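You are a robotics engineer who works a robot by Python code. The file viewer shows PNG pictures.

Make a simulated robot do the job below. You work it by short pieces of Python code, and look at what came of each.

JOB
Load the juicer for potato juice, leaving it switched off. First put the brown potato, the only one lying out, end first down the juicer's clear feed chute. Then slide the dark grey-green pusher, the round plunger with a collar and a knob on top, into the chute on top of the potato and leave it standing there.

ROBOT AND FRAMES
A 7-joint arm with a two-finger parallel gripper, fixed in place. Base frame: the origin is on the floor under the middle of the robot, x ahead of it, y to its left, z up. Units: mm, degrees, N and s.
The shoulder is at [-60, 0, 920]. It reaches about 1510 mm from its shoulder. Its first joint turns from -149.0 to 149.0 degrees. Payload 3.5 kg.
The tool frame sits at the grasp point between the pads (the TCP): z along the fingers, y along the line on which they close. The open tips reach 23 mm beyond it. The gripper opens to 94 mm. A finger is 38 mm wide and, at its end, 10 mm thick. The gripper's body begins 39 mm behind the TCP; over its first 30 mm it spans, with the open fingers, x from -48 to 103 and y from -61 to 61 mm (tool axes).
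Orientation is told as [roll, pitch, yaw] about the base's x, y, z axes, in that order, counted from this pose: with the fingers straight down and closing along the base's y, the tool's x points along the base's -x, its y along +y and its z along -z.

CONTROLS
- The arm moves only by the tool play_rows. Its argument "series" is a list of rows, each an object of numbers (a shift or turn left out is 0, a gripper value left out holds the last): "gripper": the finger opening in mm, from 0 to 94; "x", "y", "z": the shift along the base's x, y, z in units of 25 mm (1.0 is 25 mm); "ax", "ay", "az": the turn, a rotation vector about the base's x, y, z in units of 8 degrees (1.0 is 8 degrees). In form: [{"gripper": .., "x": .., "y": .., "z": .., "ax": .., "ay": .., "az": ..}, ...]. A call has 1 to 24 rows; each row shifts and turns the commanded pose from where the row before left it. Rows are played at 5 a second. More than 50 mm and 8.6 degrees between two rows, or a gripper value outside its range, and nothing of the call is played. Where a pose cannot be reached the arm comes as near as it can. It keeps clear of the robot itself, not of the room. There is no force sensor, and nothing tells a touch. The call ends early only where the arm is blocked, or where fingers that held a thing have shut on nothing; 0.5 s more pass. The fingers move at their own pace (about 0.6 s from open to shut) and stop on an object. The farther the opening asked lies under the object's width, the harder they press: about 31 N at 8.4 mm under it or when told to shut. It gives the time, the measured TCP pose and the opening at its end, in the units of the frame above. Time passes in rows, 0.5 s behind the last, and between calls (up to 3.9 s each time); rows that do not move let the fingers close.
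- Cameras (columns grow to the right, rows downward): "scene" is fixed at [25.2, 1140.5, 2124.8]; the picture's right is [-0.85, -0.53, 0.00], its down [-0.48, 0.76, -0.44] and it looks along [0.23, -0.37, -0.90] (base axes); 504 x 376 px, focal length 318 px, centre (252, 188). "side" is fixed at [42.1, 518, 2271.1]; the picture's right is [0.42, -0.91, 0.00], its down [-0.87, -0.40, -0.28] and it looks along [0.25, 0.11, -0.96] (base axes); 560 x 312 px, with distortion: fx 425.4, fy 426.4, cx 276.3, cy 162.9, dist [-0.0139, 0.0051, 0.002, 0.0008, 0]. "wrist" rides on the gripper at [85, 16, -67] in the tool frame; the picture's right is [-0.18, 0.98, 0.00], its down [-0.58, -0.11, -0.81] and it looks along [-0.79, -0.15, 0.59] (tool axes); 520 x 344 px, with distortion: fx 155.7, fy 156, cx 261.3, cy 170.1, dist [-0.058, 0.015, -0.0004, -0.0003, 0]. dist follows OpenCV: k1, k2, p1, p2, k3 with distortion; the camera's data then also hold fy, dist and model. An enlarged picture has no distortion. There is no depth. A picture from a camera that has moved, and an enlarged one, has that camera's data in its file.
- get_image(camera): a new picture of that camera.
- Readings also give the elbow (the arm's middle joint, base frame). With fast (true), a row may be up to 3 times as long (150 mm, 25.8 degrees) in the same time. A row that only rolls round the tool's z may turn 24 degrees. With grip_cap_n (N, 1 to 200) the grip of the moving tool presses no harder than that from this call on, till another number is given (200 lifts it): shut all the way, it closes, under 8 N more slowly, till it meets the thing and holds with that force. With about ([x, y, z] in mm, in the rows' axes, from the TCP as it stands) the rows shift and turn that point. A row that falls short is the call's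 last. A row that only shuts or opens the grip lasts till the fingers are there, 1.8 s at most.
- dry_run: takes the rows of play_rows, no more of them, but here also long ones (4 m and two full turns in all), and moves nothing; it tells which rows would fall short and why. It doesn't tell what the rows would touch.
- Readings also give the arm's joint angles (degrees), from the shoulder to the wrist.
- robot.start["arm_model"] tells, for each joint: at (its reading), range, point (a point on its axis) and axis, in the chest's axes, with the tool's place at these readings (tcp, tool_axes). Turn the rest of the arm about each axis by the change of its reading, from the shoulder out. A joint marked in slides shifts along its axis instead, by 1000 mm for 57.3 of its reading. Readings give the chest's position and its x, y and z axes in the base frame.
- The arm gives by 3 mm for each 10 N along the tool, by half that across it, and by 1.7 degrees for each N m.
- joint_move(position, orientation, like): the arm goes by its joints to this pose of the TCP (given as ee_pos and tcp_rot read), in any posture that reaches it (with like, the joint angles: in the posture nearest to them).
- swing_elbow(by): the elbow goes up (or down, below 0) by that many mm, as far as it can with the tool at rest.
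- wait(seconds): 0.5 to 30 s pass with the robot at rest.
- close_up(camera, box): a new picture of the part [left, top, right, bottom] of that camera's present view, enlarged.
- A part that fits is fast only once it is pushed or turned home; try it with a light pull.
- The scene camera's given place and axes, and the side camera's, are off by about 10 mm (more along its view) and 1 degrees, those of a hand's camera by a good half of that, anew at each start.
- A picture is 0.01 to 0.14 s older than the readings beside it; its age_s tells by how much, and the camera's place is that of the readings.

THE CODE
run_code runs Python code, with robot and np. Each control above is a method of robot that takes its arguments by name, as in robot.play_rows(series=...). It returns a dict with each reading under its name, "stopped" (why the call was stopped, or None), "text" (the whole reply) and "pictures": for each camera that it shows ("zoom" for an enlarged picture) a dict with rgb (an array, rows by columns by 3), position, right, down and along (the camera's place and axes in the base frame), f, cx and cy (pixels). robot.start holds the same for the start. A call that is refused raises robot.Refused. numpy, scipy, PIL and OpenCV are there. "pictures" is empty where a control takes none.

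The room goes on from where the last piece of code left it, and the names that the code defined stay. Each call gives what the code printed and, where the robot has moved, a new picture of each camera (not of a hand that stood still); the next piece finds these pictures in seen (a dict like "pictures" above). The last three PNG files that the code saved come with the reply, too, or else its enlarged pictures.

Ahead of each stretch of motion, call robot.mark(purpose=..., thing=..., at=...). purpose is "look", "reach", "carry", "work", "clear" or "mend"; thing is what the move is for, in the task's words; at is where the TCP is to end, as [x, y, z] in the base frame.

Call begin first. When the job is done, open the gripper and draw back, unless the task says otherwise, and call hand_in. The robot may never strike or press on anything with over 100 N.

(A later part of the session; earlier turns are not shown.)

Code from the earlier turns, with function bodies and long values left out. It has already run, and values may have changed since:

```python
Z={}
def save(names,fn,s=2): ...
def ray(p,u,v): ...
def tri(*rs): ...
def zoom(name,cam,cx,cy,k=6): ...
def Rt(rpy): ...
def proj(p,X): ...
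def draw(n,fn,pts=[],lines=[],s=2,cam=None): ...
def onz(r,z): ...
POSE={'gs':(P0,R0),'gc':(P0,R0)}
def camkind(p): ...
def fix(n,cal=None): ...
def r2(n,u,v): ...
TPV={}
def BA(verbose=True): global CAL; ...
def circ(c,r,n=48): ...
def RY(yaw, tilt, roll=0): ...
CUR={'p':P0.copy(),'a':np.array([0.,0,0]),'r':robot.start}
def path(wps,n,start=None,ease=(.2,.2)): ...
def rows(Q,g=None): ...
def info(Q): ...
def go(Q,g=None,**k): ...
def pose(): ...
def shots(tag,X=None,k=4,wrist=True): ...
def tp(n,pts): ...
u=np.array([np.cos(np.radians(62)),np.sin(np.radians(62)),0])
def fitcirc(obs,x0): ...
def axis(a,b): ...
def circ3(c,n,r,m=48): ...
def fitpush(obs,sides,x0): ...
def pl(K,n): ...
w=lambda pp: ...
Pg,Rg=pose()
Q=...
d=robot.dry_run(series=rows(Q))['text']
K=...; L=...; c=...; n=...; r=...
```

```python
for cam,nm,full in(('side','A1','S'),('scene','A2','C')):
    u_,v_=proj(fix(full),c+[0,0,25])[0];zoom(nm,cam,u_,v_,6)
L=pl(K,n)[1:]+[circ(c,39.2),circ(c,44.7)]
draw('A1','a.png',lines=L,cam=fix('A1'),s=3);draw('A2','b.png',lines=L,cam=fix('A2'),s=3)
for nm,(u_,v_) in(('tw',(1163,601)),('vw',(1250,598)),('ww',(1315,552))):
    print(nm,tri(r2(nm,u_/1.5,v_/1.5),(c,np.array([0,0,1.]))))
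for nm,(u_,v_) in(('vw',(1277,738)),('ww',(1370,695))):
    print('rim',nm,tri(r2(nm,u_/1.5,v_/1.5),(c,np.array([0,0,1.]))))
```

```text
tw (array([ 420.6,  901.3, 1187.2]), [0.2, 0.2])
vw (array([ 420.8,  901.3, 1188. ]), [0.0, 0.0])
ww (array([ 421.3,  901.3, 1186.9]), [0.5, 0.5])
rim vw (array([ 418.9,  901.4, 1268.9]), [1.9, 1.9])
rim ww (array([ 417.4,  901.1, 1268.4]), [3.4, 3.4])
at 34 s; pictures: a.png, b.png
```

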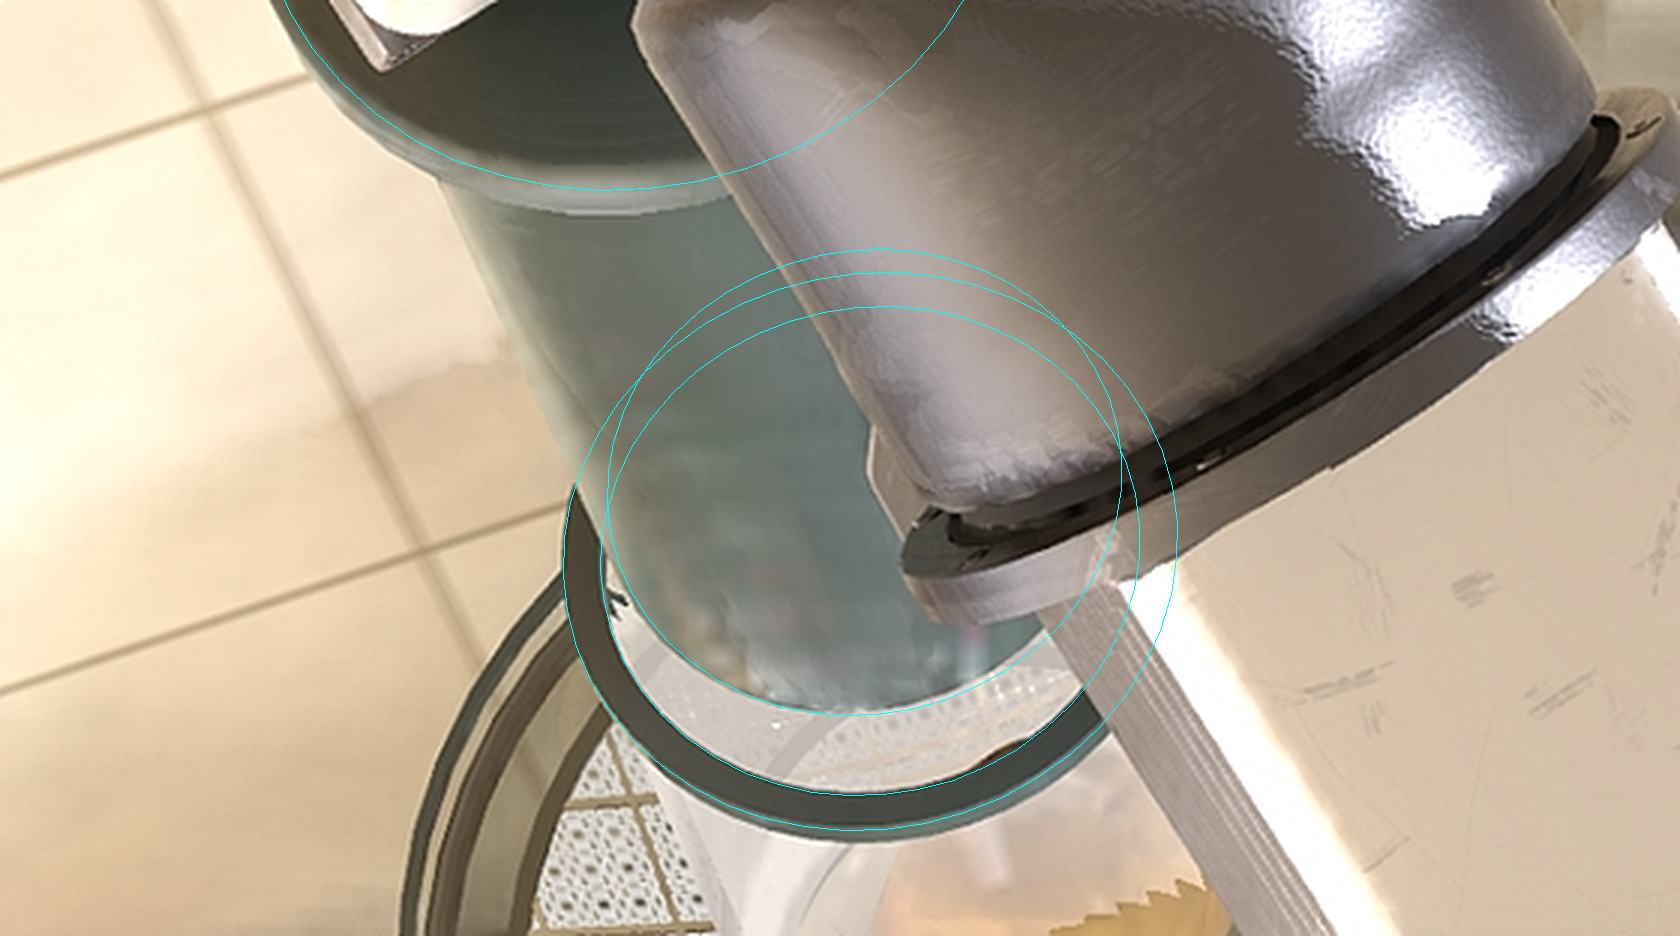

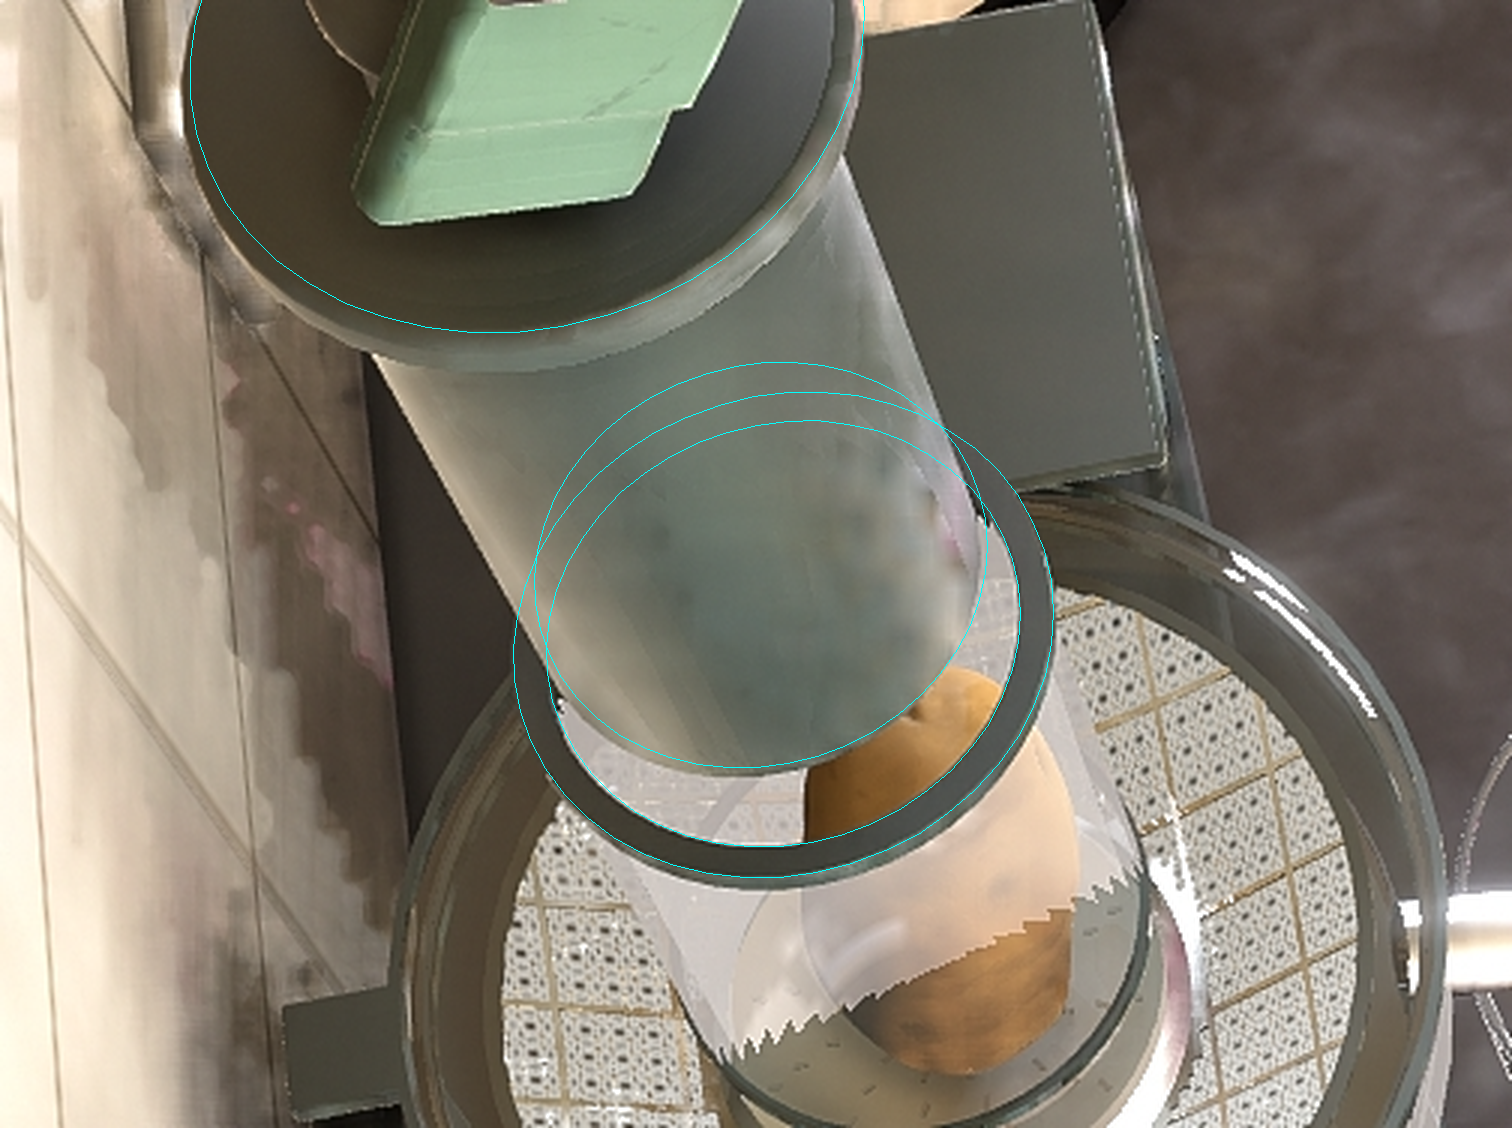

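```python
robot.mark(purpose='work',thing='dark grey-green pusher',at=[420,901.6,1389])
zs=[1484,1481,1475,1467,1457,1444,1429,1414,1402,1394,1390.5,1389]
Q=np.array([[421.3-1.3*min(1,i/2),901+.6*min(1,i/2),z,62,30,-0.7] for i,z in enumerate(zs)])
r=go(Q)
shots('B',X=c+[0,0,0],k=4)
zoom('Bz','wrist',245,100,1.72);POSE['Bz']=pose()
P,R=pose()
K=P+R@Rg.T@(np.array([518.7,559.2,1104])-Pg);n=R@Rg.T@np.array([0,0,1.]);print(K,np.round(n,4).tolist(),K-200*n)
L=pl(K,n)+[circ(c,44.7)]
draw('Bc','b.png',lines=L,cam=fix('Bc'));draw('Bs','a.png',lines=L,cam=fix('Bs'));draw('Bz','c.png',lines=L,cam=fix('Bz'))
```

```text
clock: 36.5
ee_pos: [419.7, 902.5, 1388.8]
tcp_rot: [0.2, -29.9, 61.4]
gripper_width: 42.3
joint angles: [-61.9, 123.6, 15.9, 17.4, 0.0, -93.6, 0.5]
elbow: [339.4, 751.3, 1487.4]
joints allow a turn about the tool's z of: [170.0, -170.0]
chest position: [-61.4, 1.3, 918.8]
chest axes: [[1.0, 0.0, 0.0004], [0.0, 1.0, -0.0016], [-0.0004, 0.0016, 1.0]]
cmd [ 420.   901.6 1389.    62.    30.    -0.7] stopped None
[ 419.5  901.9 1384. ] [-0.001, 0.0045, 1.0] [ 419.7  901.  1184. ]
at 37 s; pictures: scene, wrist, side, b.png, a.png, c.png
```

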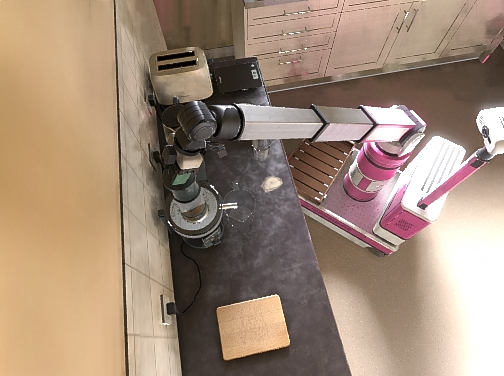

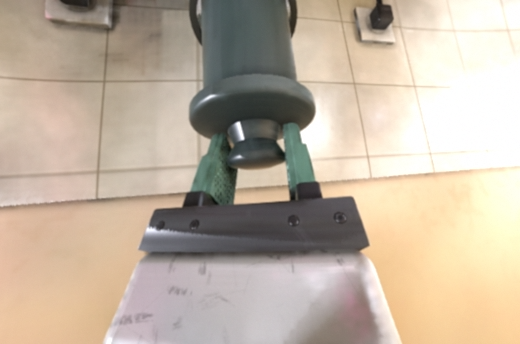

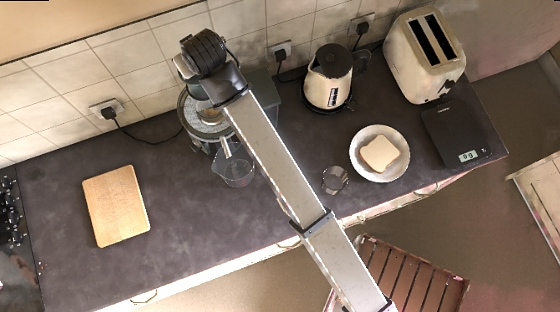

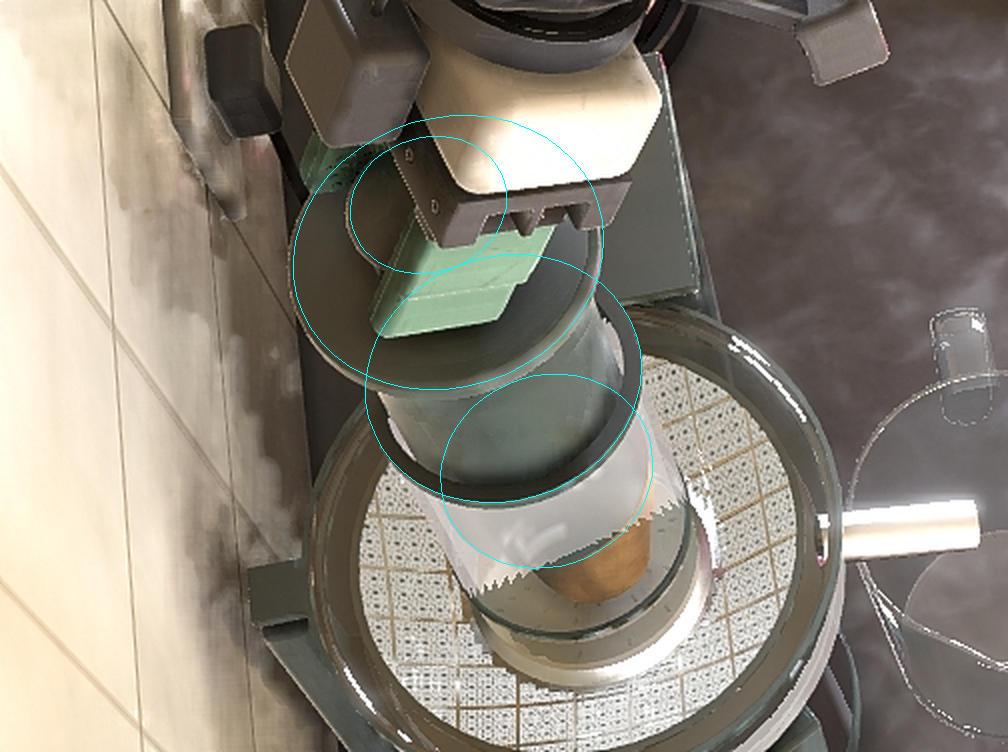

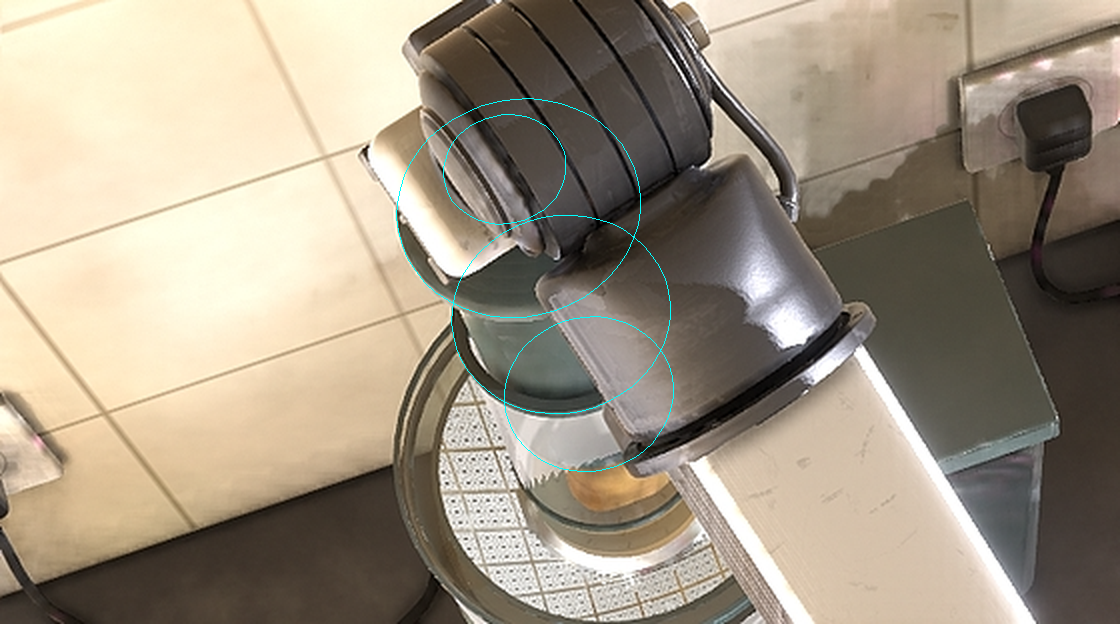

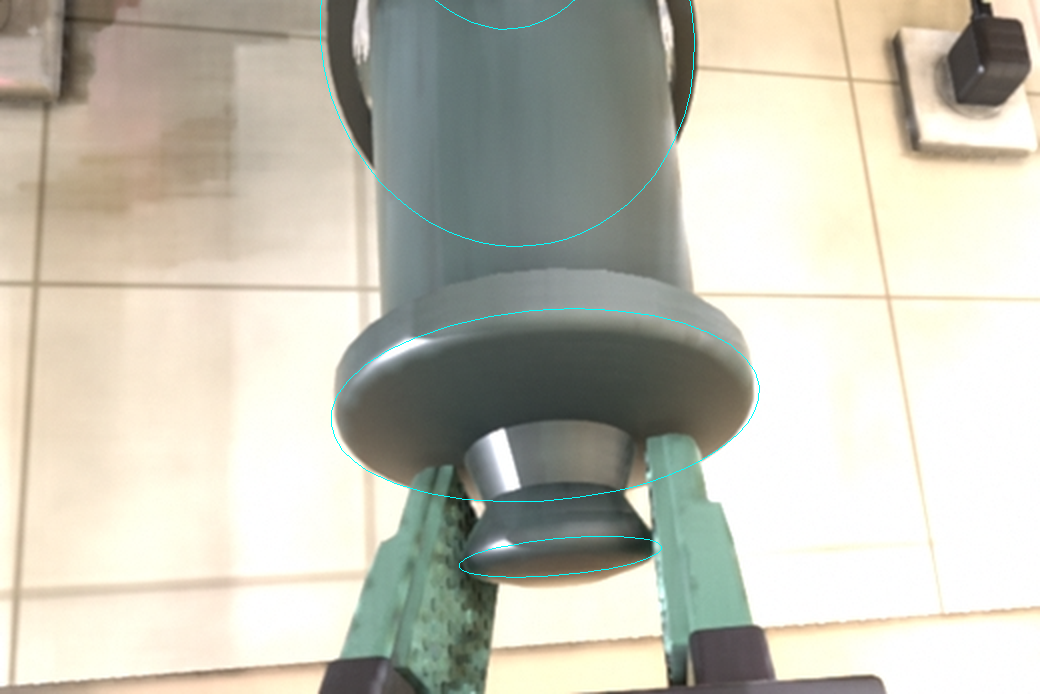

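```python
E=np.array([420,901.6,0])-160*u+[0,0,1445]
robot.mark(purpose='clear',thing='dark grey-green pusher',at=[float(a) for a in E])
W1=np.array([420,901.6,0])-40*u+[0,0,1425]
Q=path([[*W1,62,31,-0.5],[*E,62,33,0]],8,ease=(.4,.4))
Q=np.vstack([Q[:1],Q[:1],Q]);print(robot.dry_run(series=rows(Q,85))['text'])
r=go(Q,85)
shots('D',X=c+[0,0,0],k=3.2)
u_,v_=proj(fix('Dw'),c+[0,0,-10])[0];zoom('Dz','wrist',u_,v_,2.2);POSE['Dz']=pose()
L=pl(np.array([420.8,901.4,1384]),np.array([0,0,1.]))
draw('Dc','b.png',lines=L[:2],cam=fix('Dc'));draw('Ds','a.png',lines=L[:2],cam=fix('Ds'));save(['Dz'],'c.png')
```

```text
every row is in reach
clock: 39.4
ee_pos: [344.7, 761.4, 1445.9]
tcp_rot: [1.0, -33.3, 61.3]
gripper_width: 85.2
joint angles: [-61.7, 131.2, 13.0, 14.4, 0.9, -98.0, 0.4]
elbow: [269.8, 608.9, 1523.7]
joints allow a turn about the tool's z of: [170.0, -170.0]
chest position: [-61.4, 1.1, 918.8]
chest axes: [[1.0, 0.0, 0.0005], [0.0, 1.0, -0.0014], [-0.0005, 0.0014, 1.0]]
cmd [ 344.9  760.3 1445.    62.    33.     0. ] stopped None
at 39 s; pictures: scene, wrist, side, b.png, a.png, c.png
```

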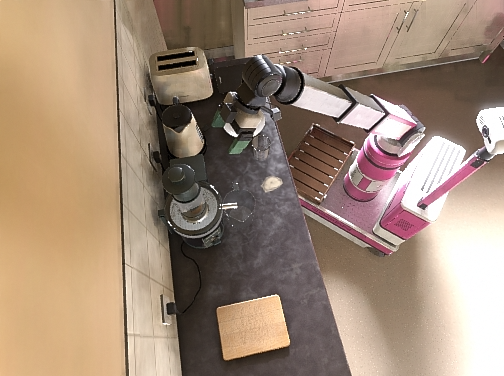

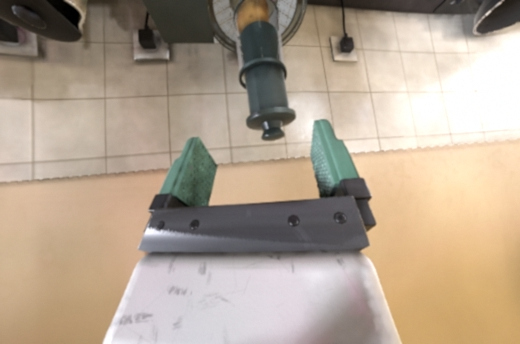

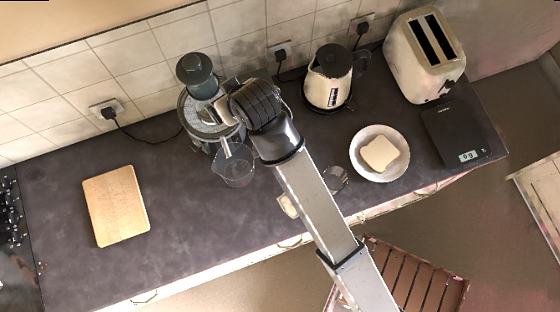

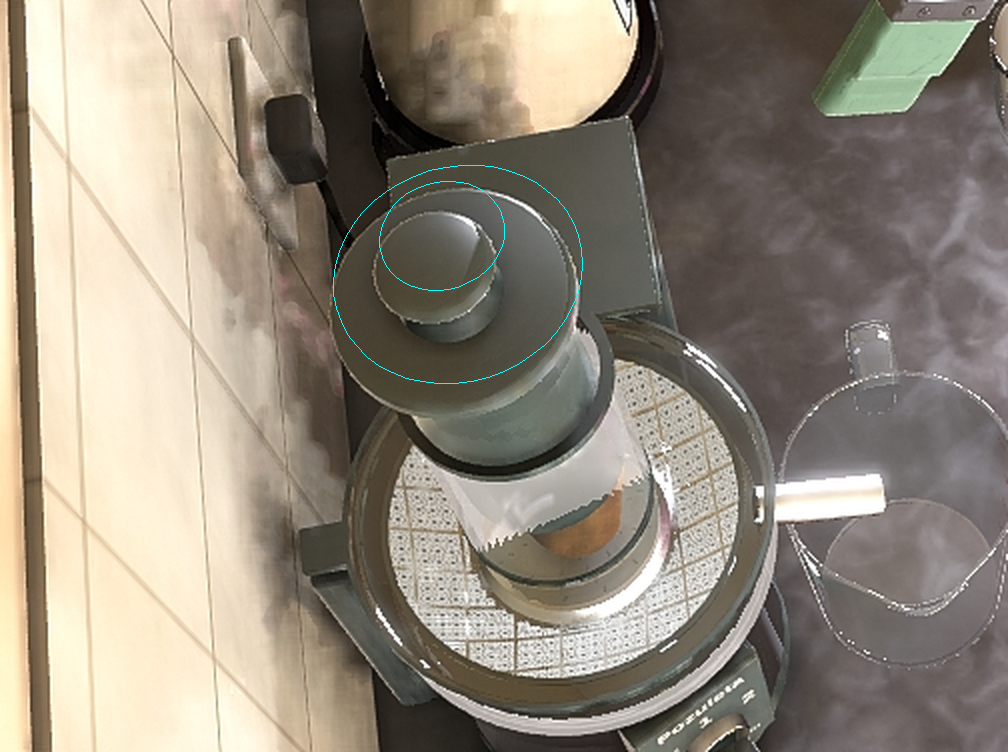

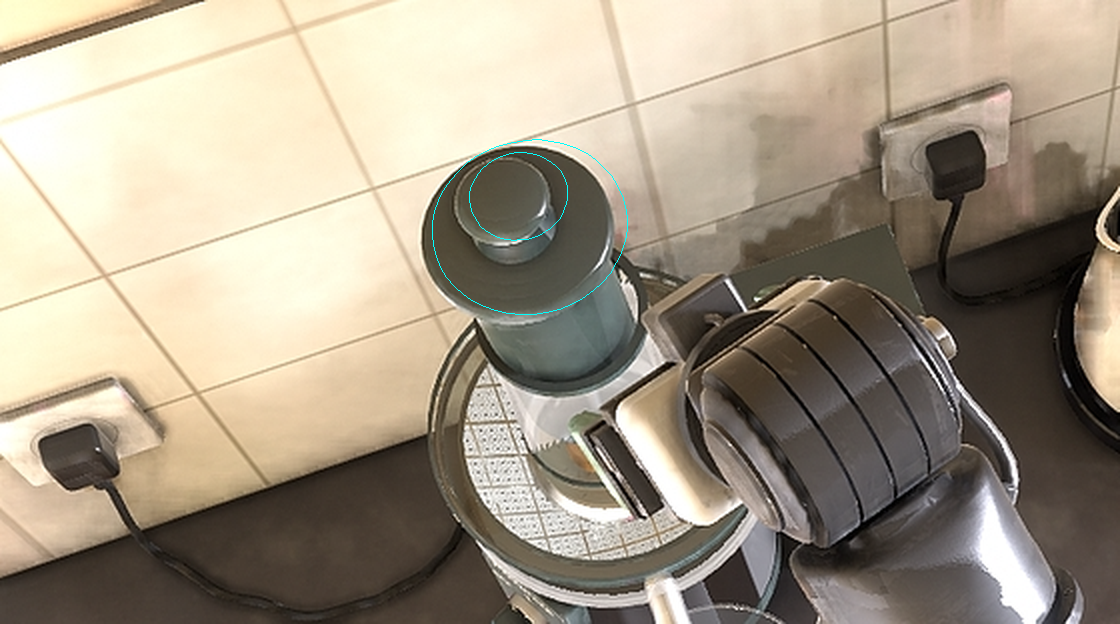

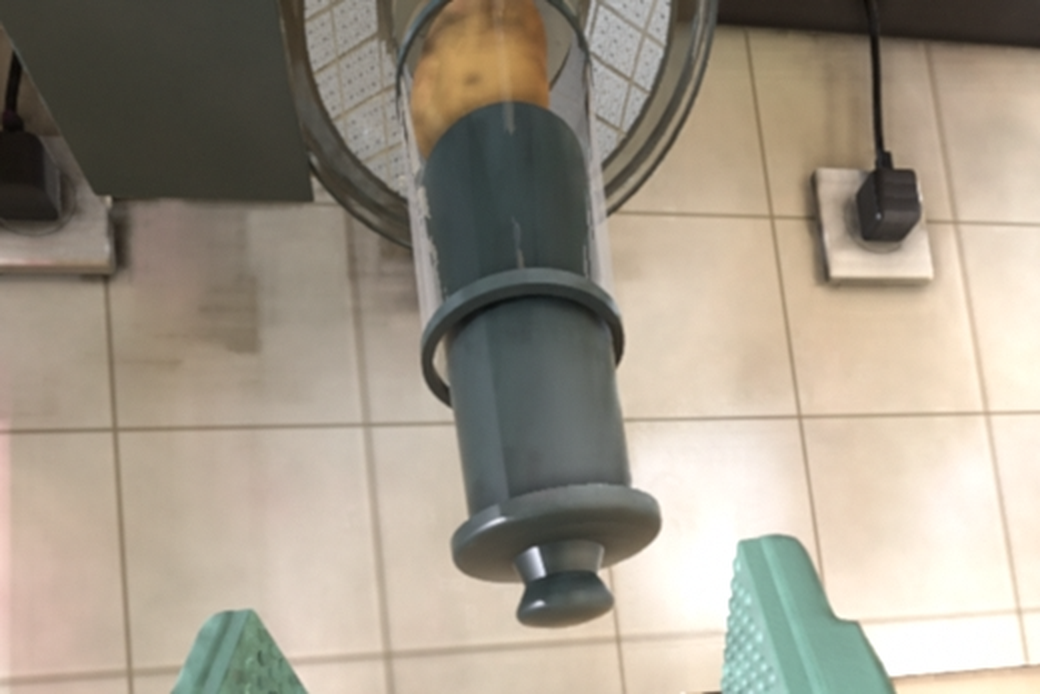

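```python
print('knob',tri(r2('Ds',503,201),r2('Dc',435,267)))
zoom('E1','scene',205,205,3.6);save(['jc','E1'],'a.png',2)
Z['C2']=robot.get_image(camera='scene')['pictures']['scene'];Z['S2']=robot.get_image(camera='side')['pictures']['side']
save(['S','S2'],'b.png',2)
```

```text
knob (array([ 419.1,  910.4, 1375.7]), [0.0, 0.0])
at 39 s; pictures: none, as the robot has not moved
```

View /workdir/runs/start0/a.png

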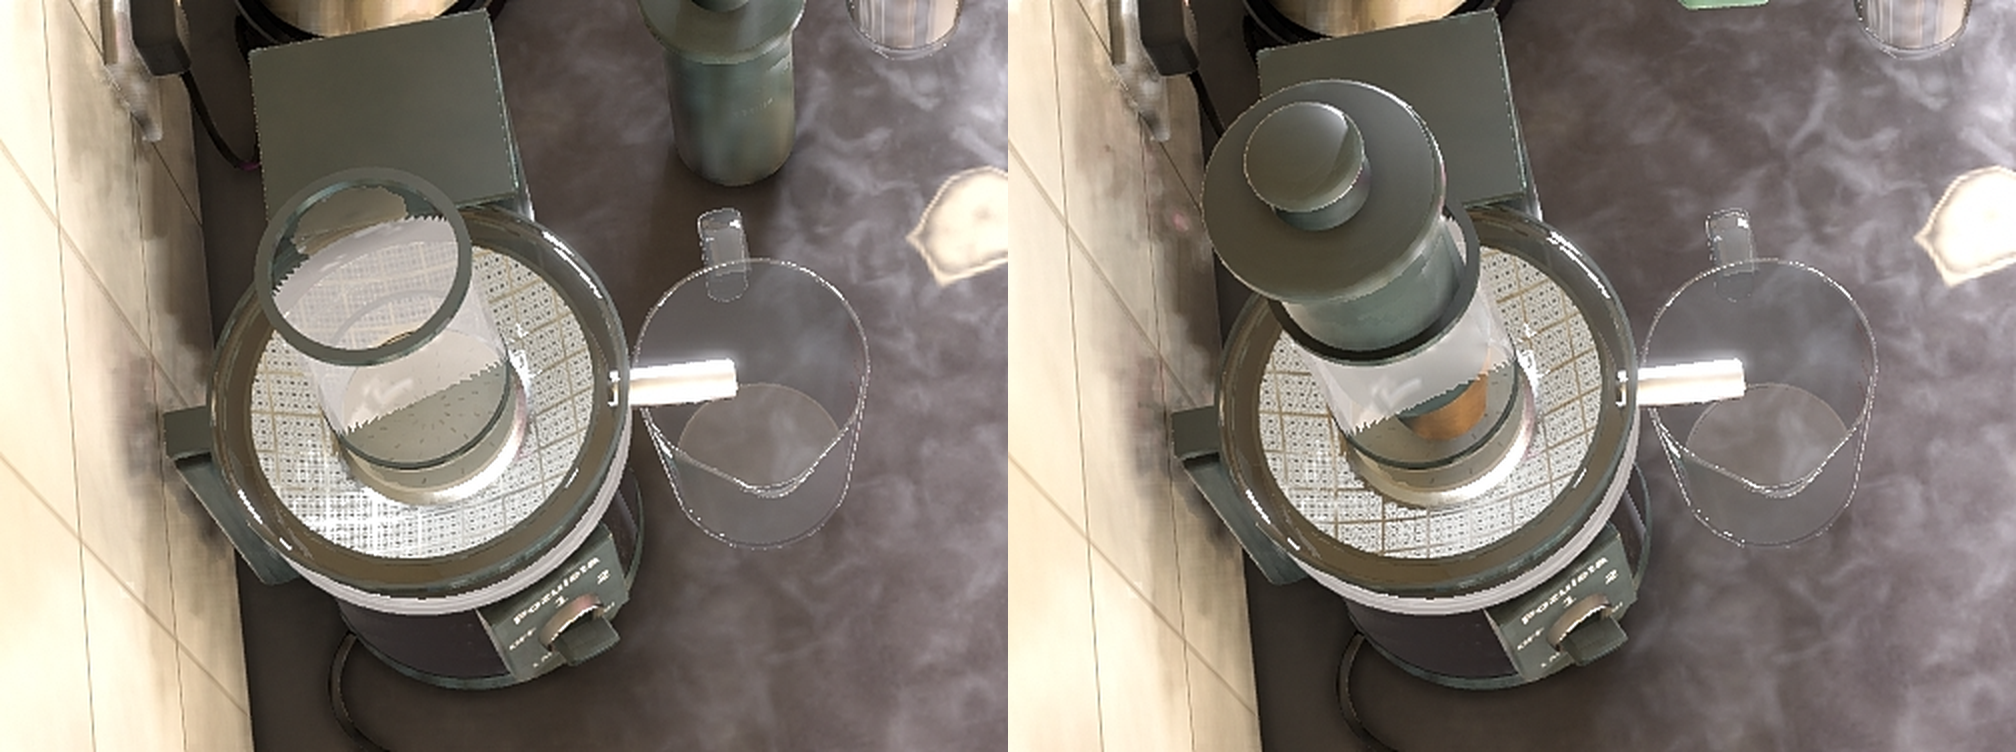

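View /workdir/runs/start0/b.png

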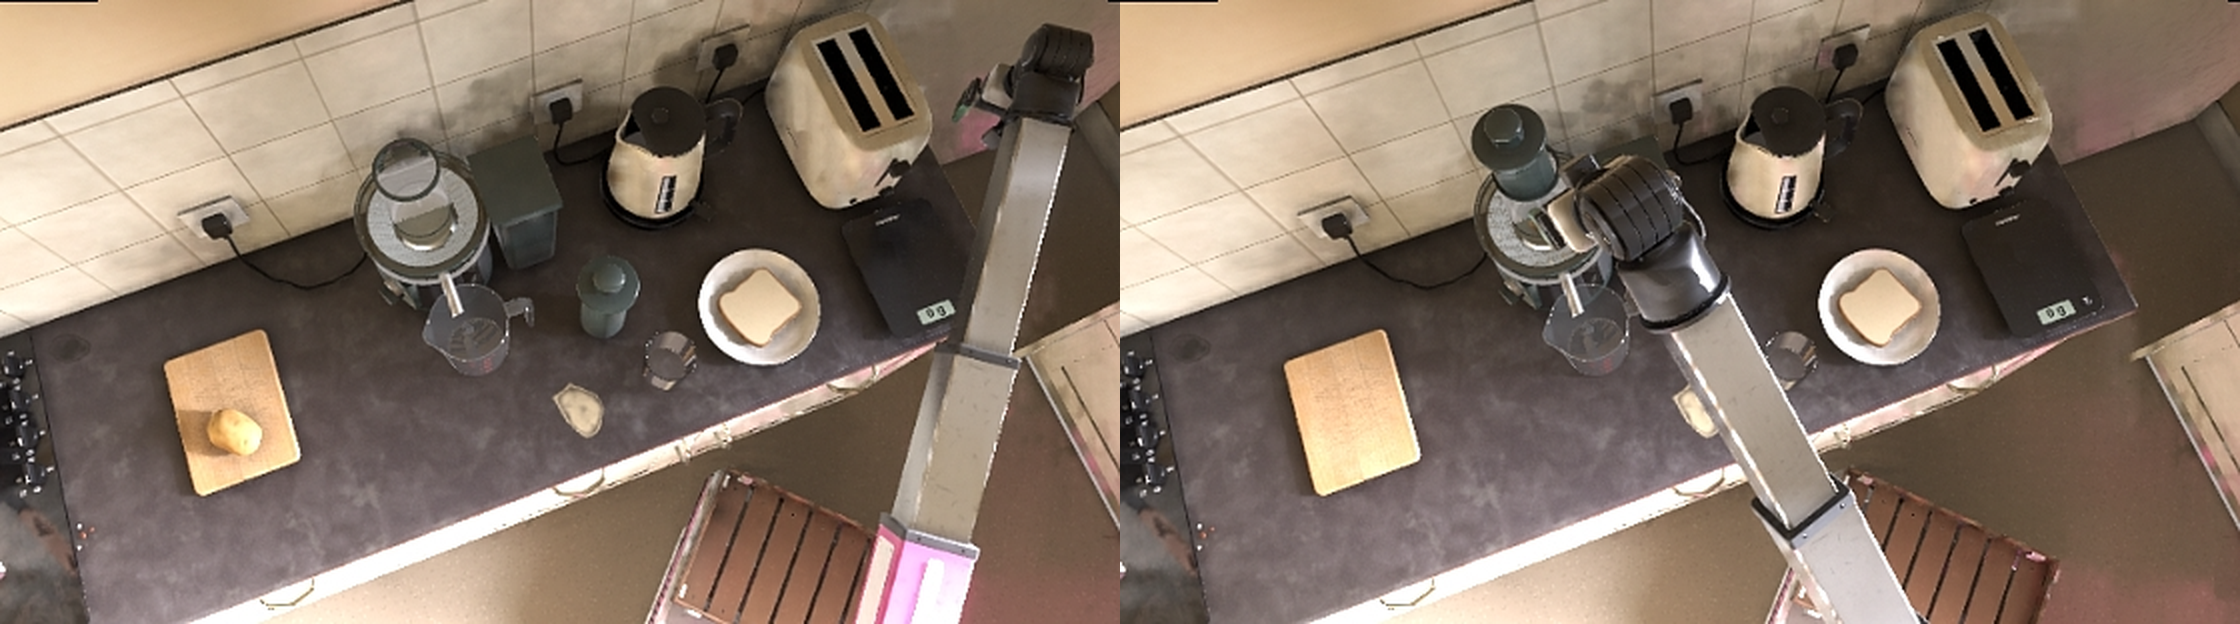

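Request:
hand_in()

```text
Handed in.
```

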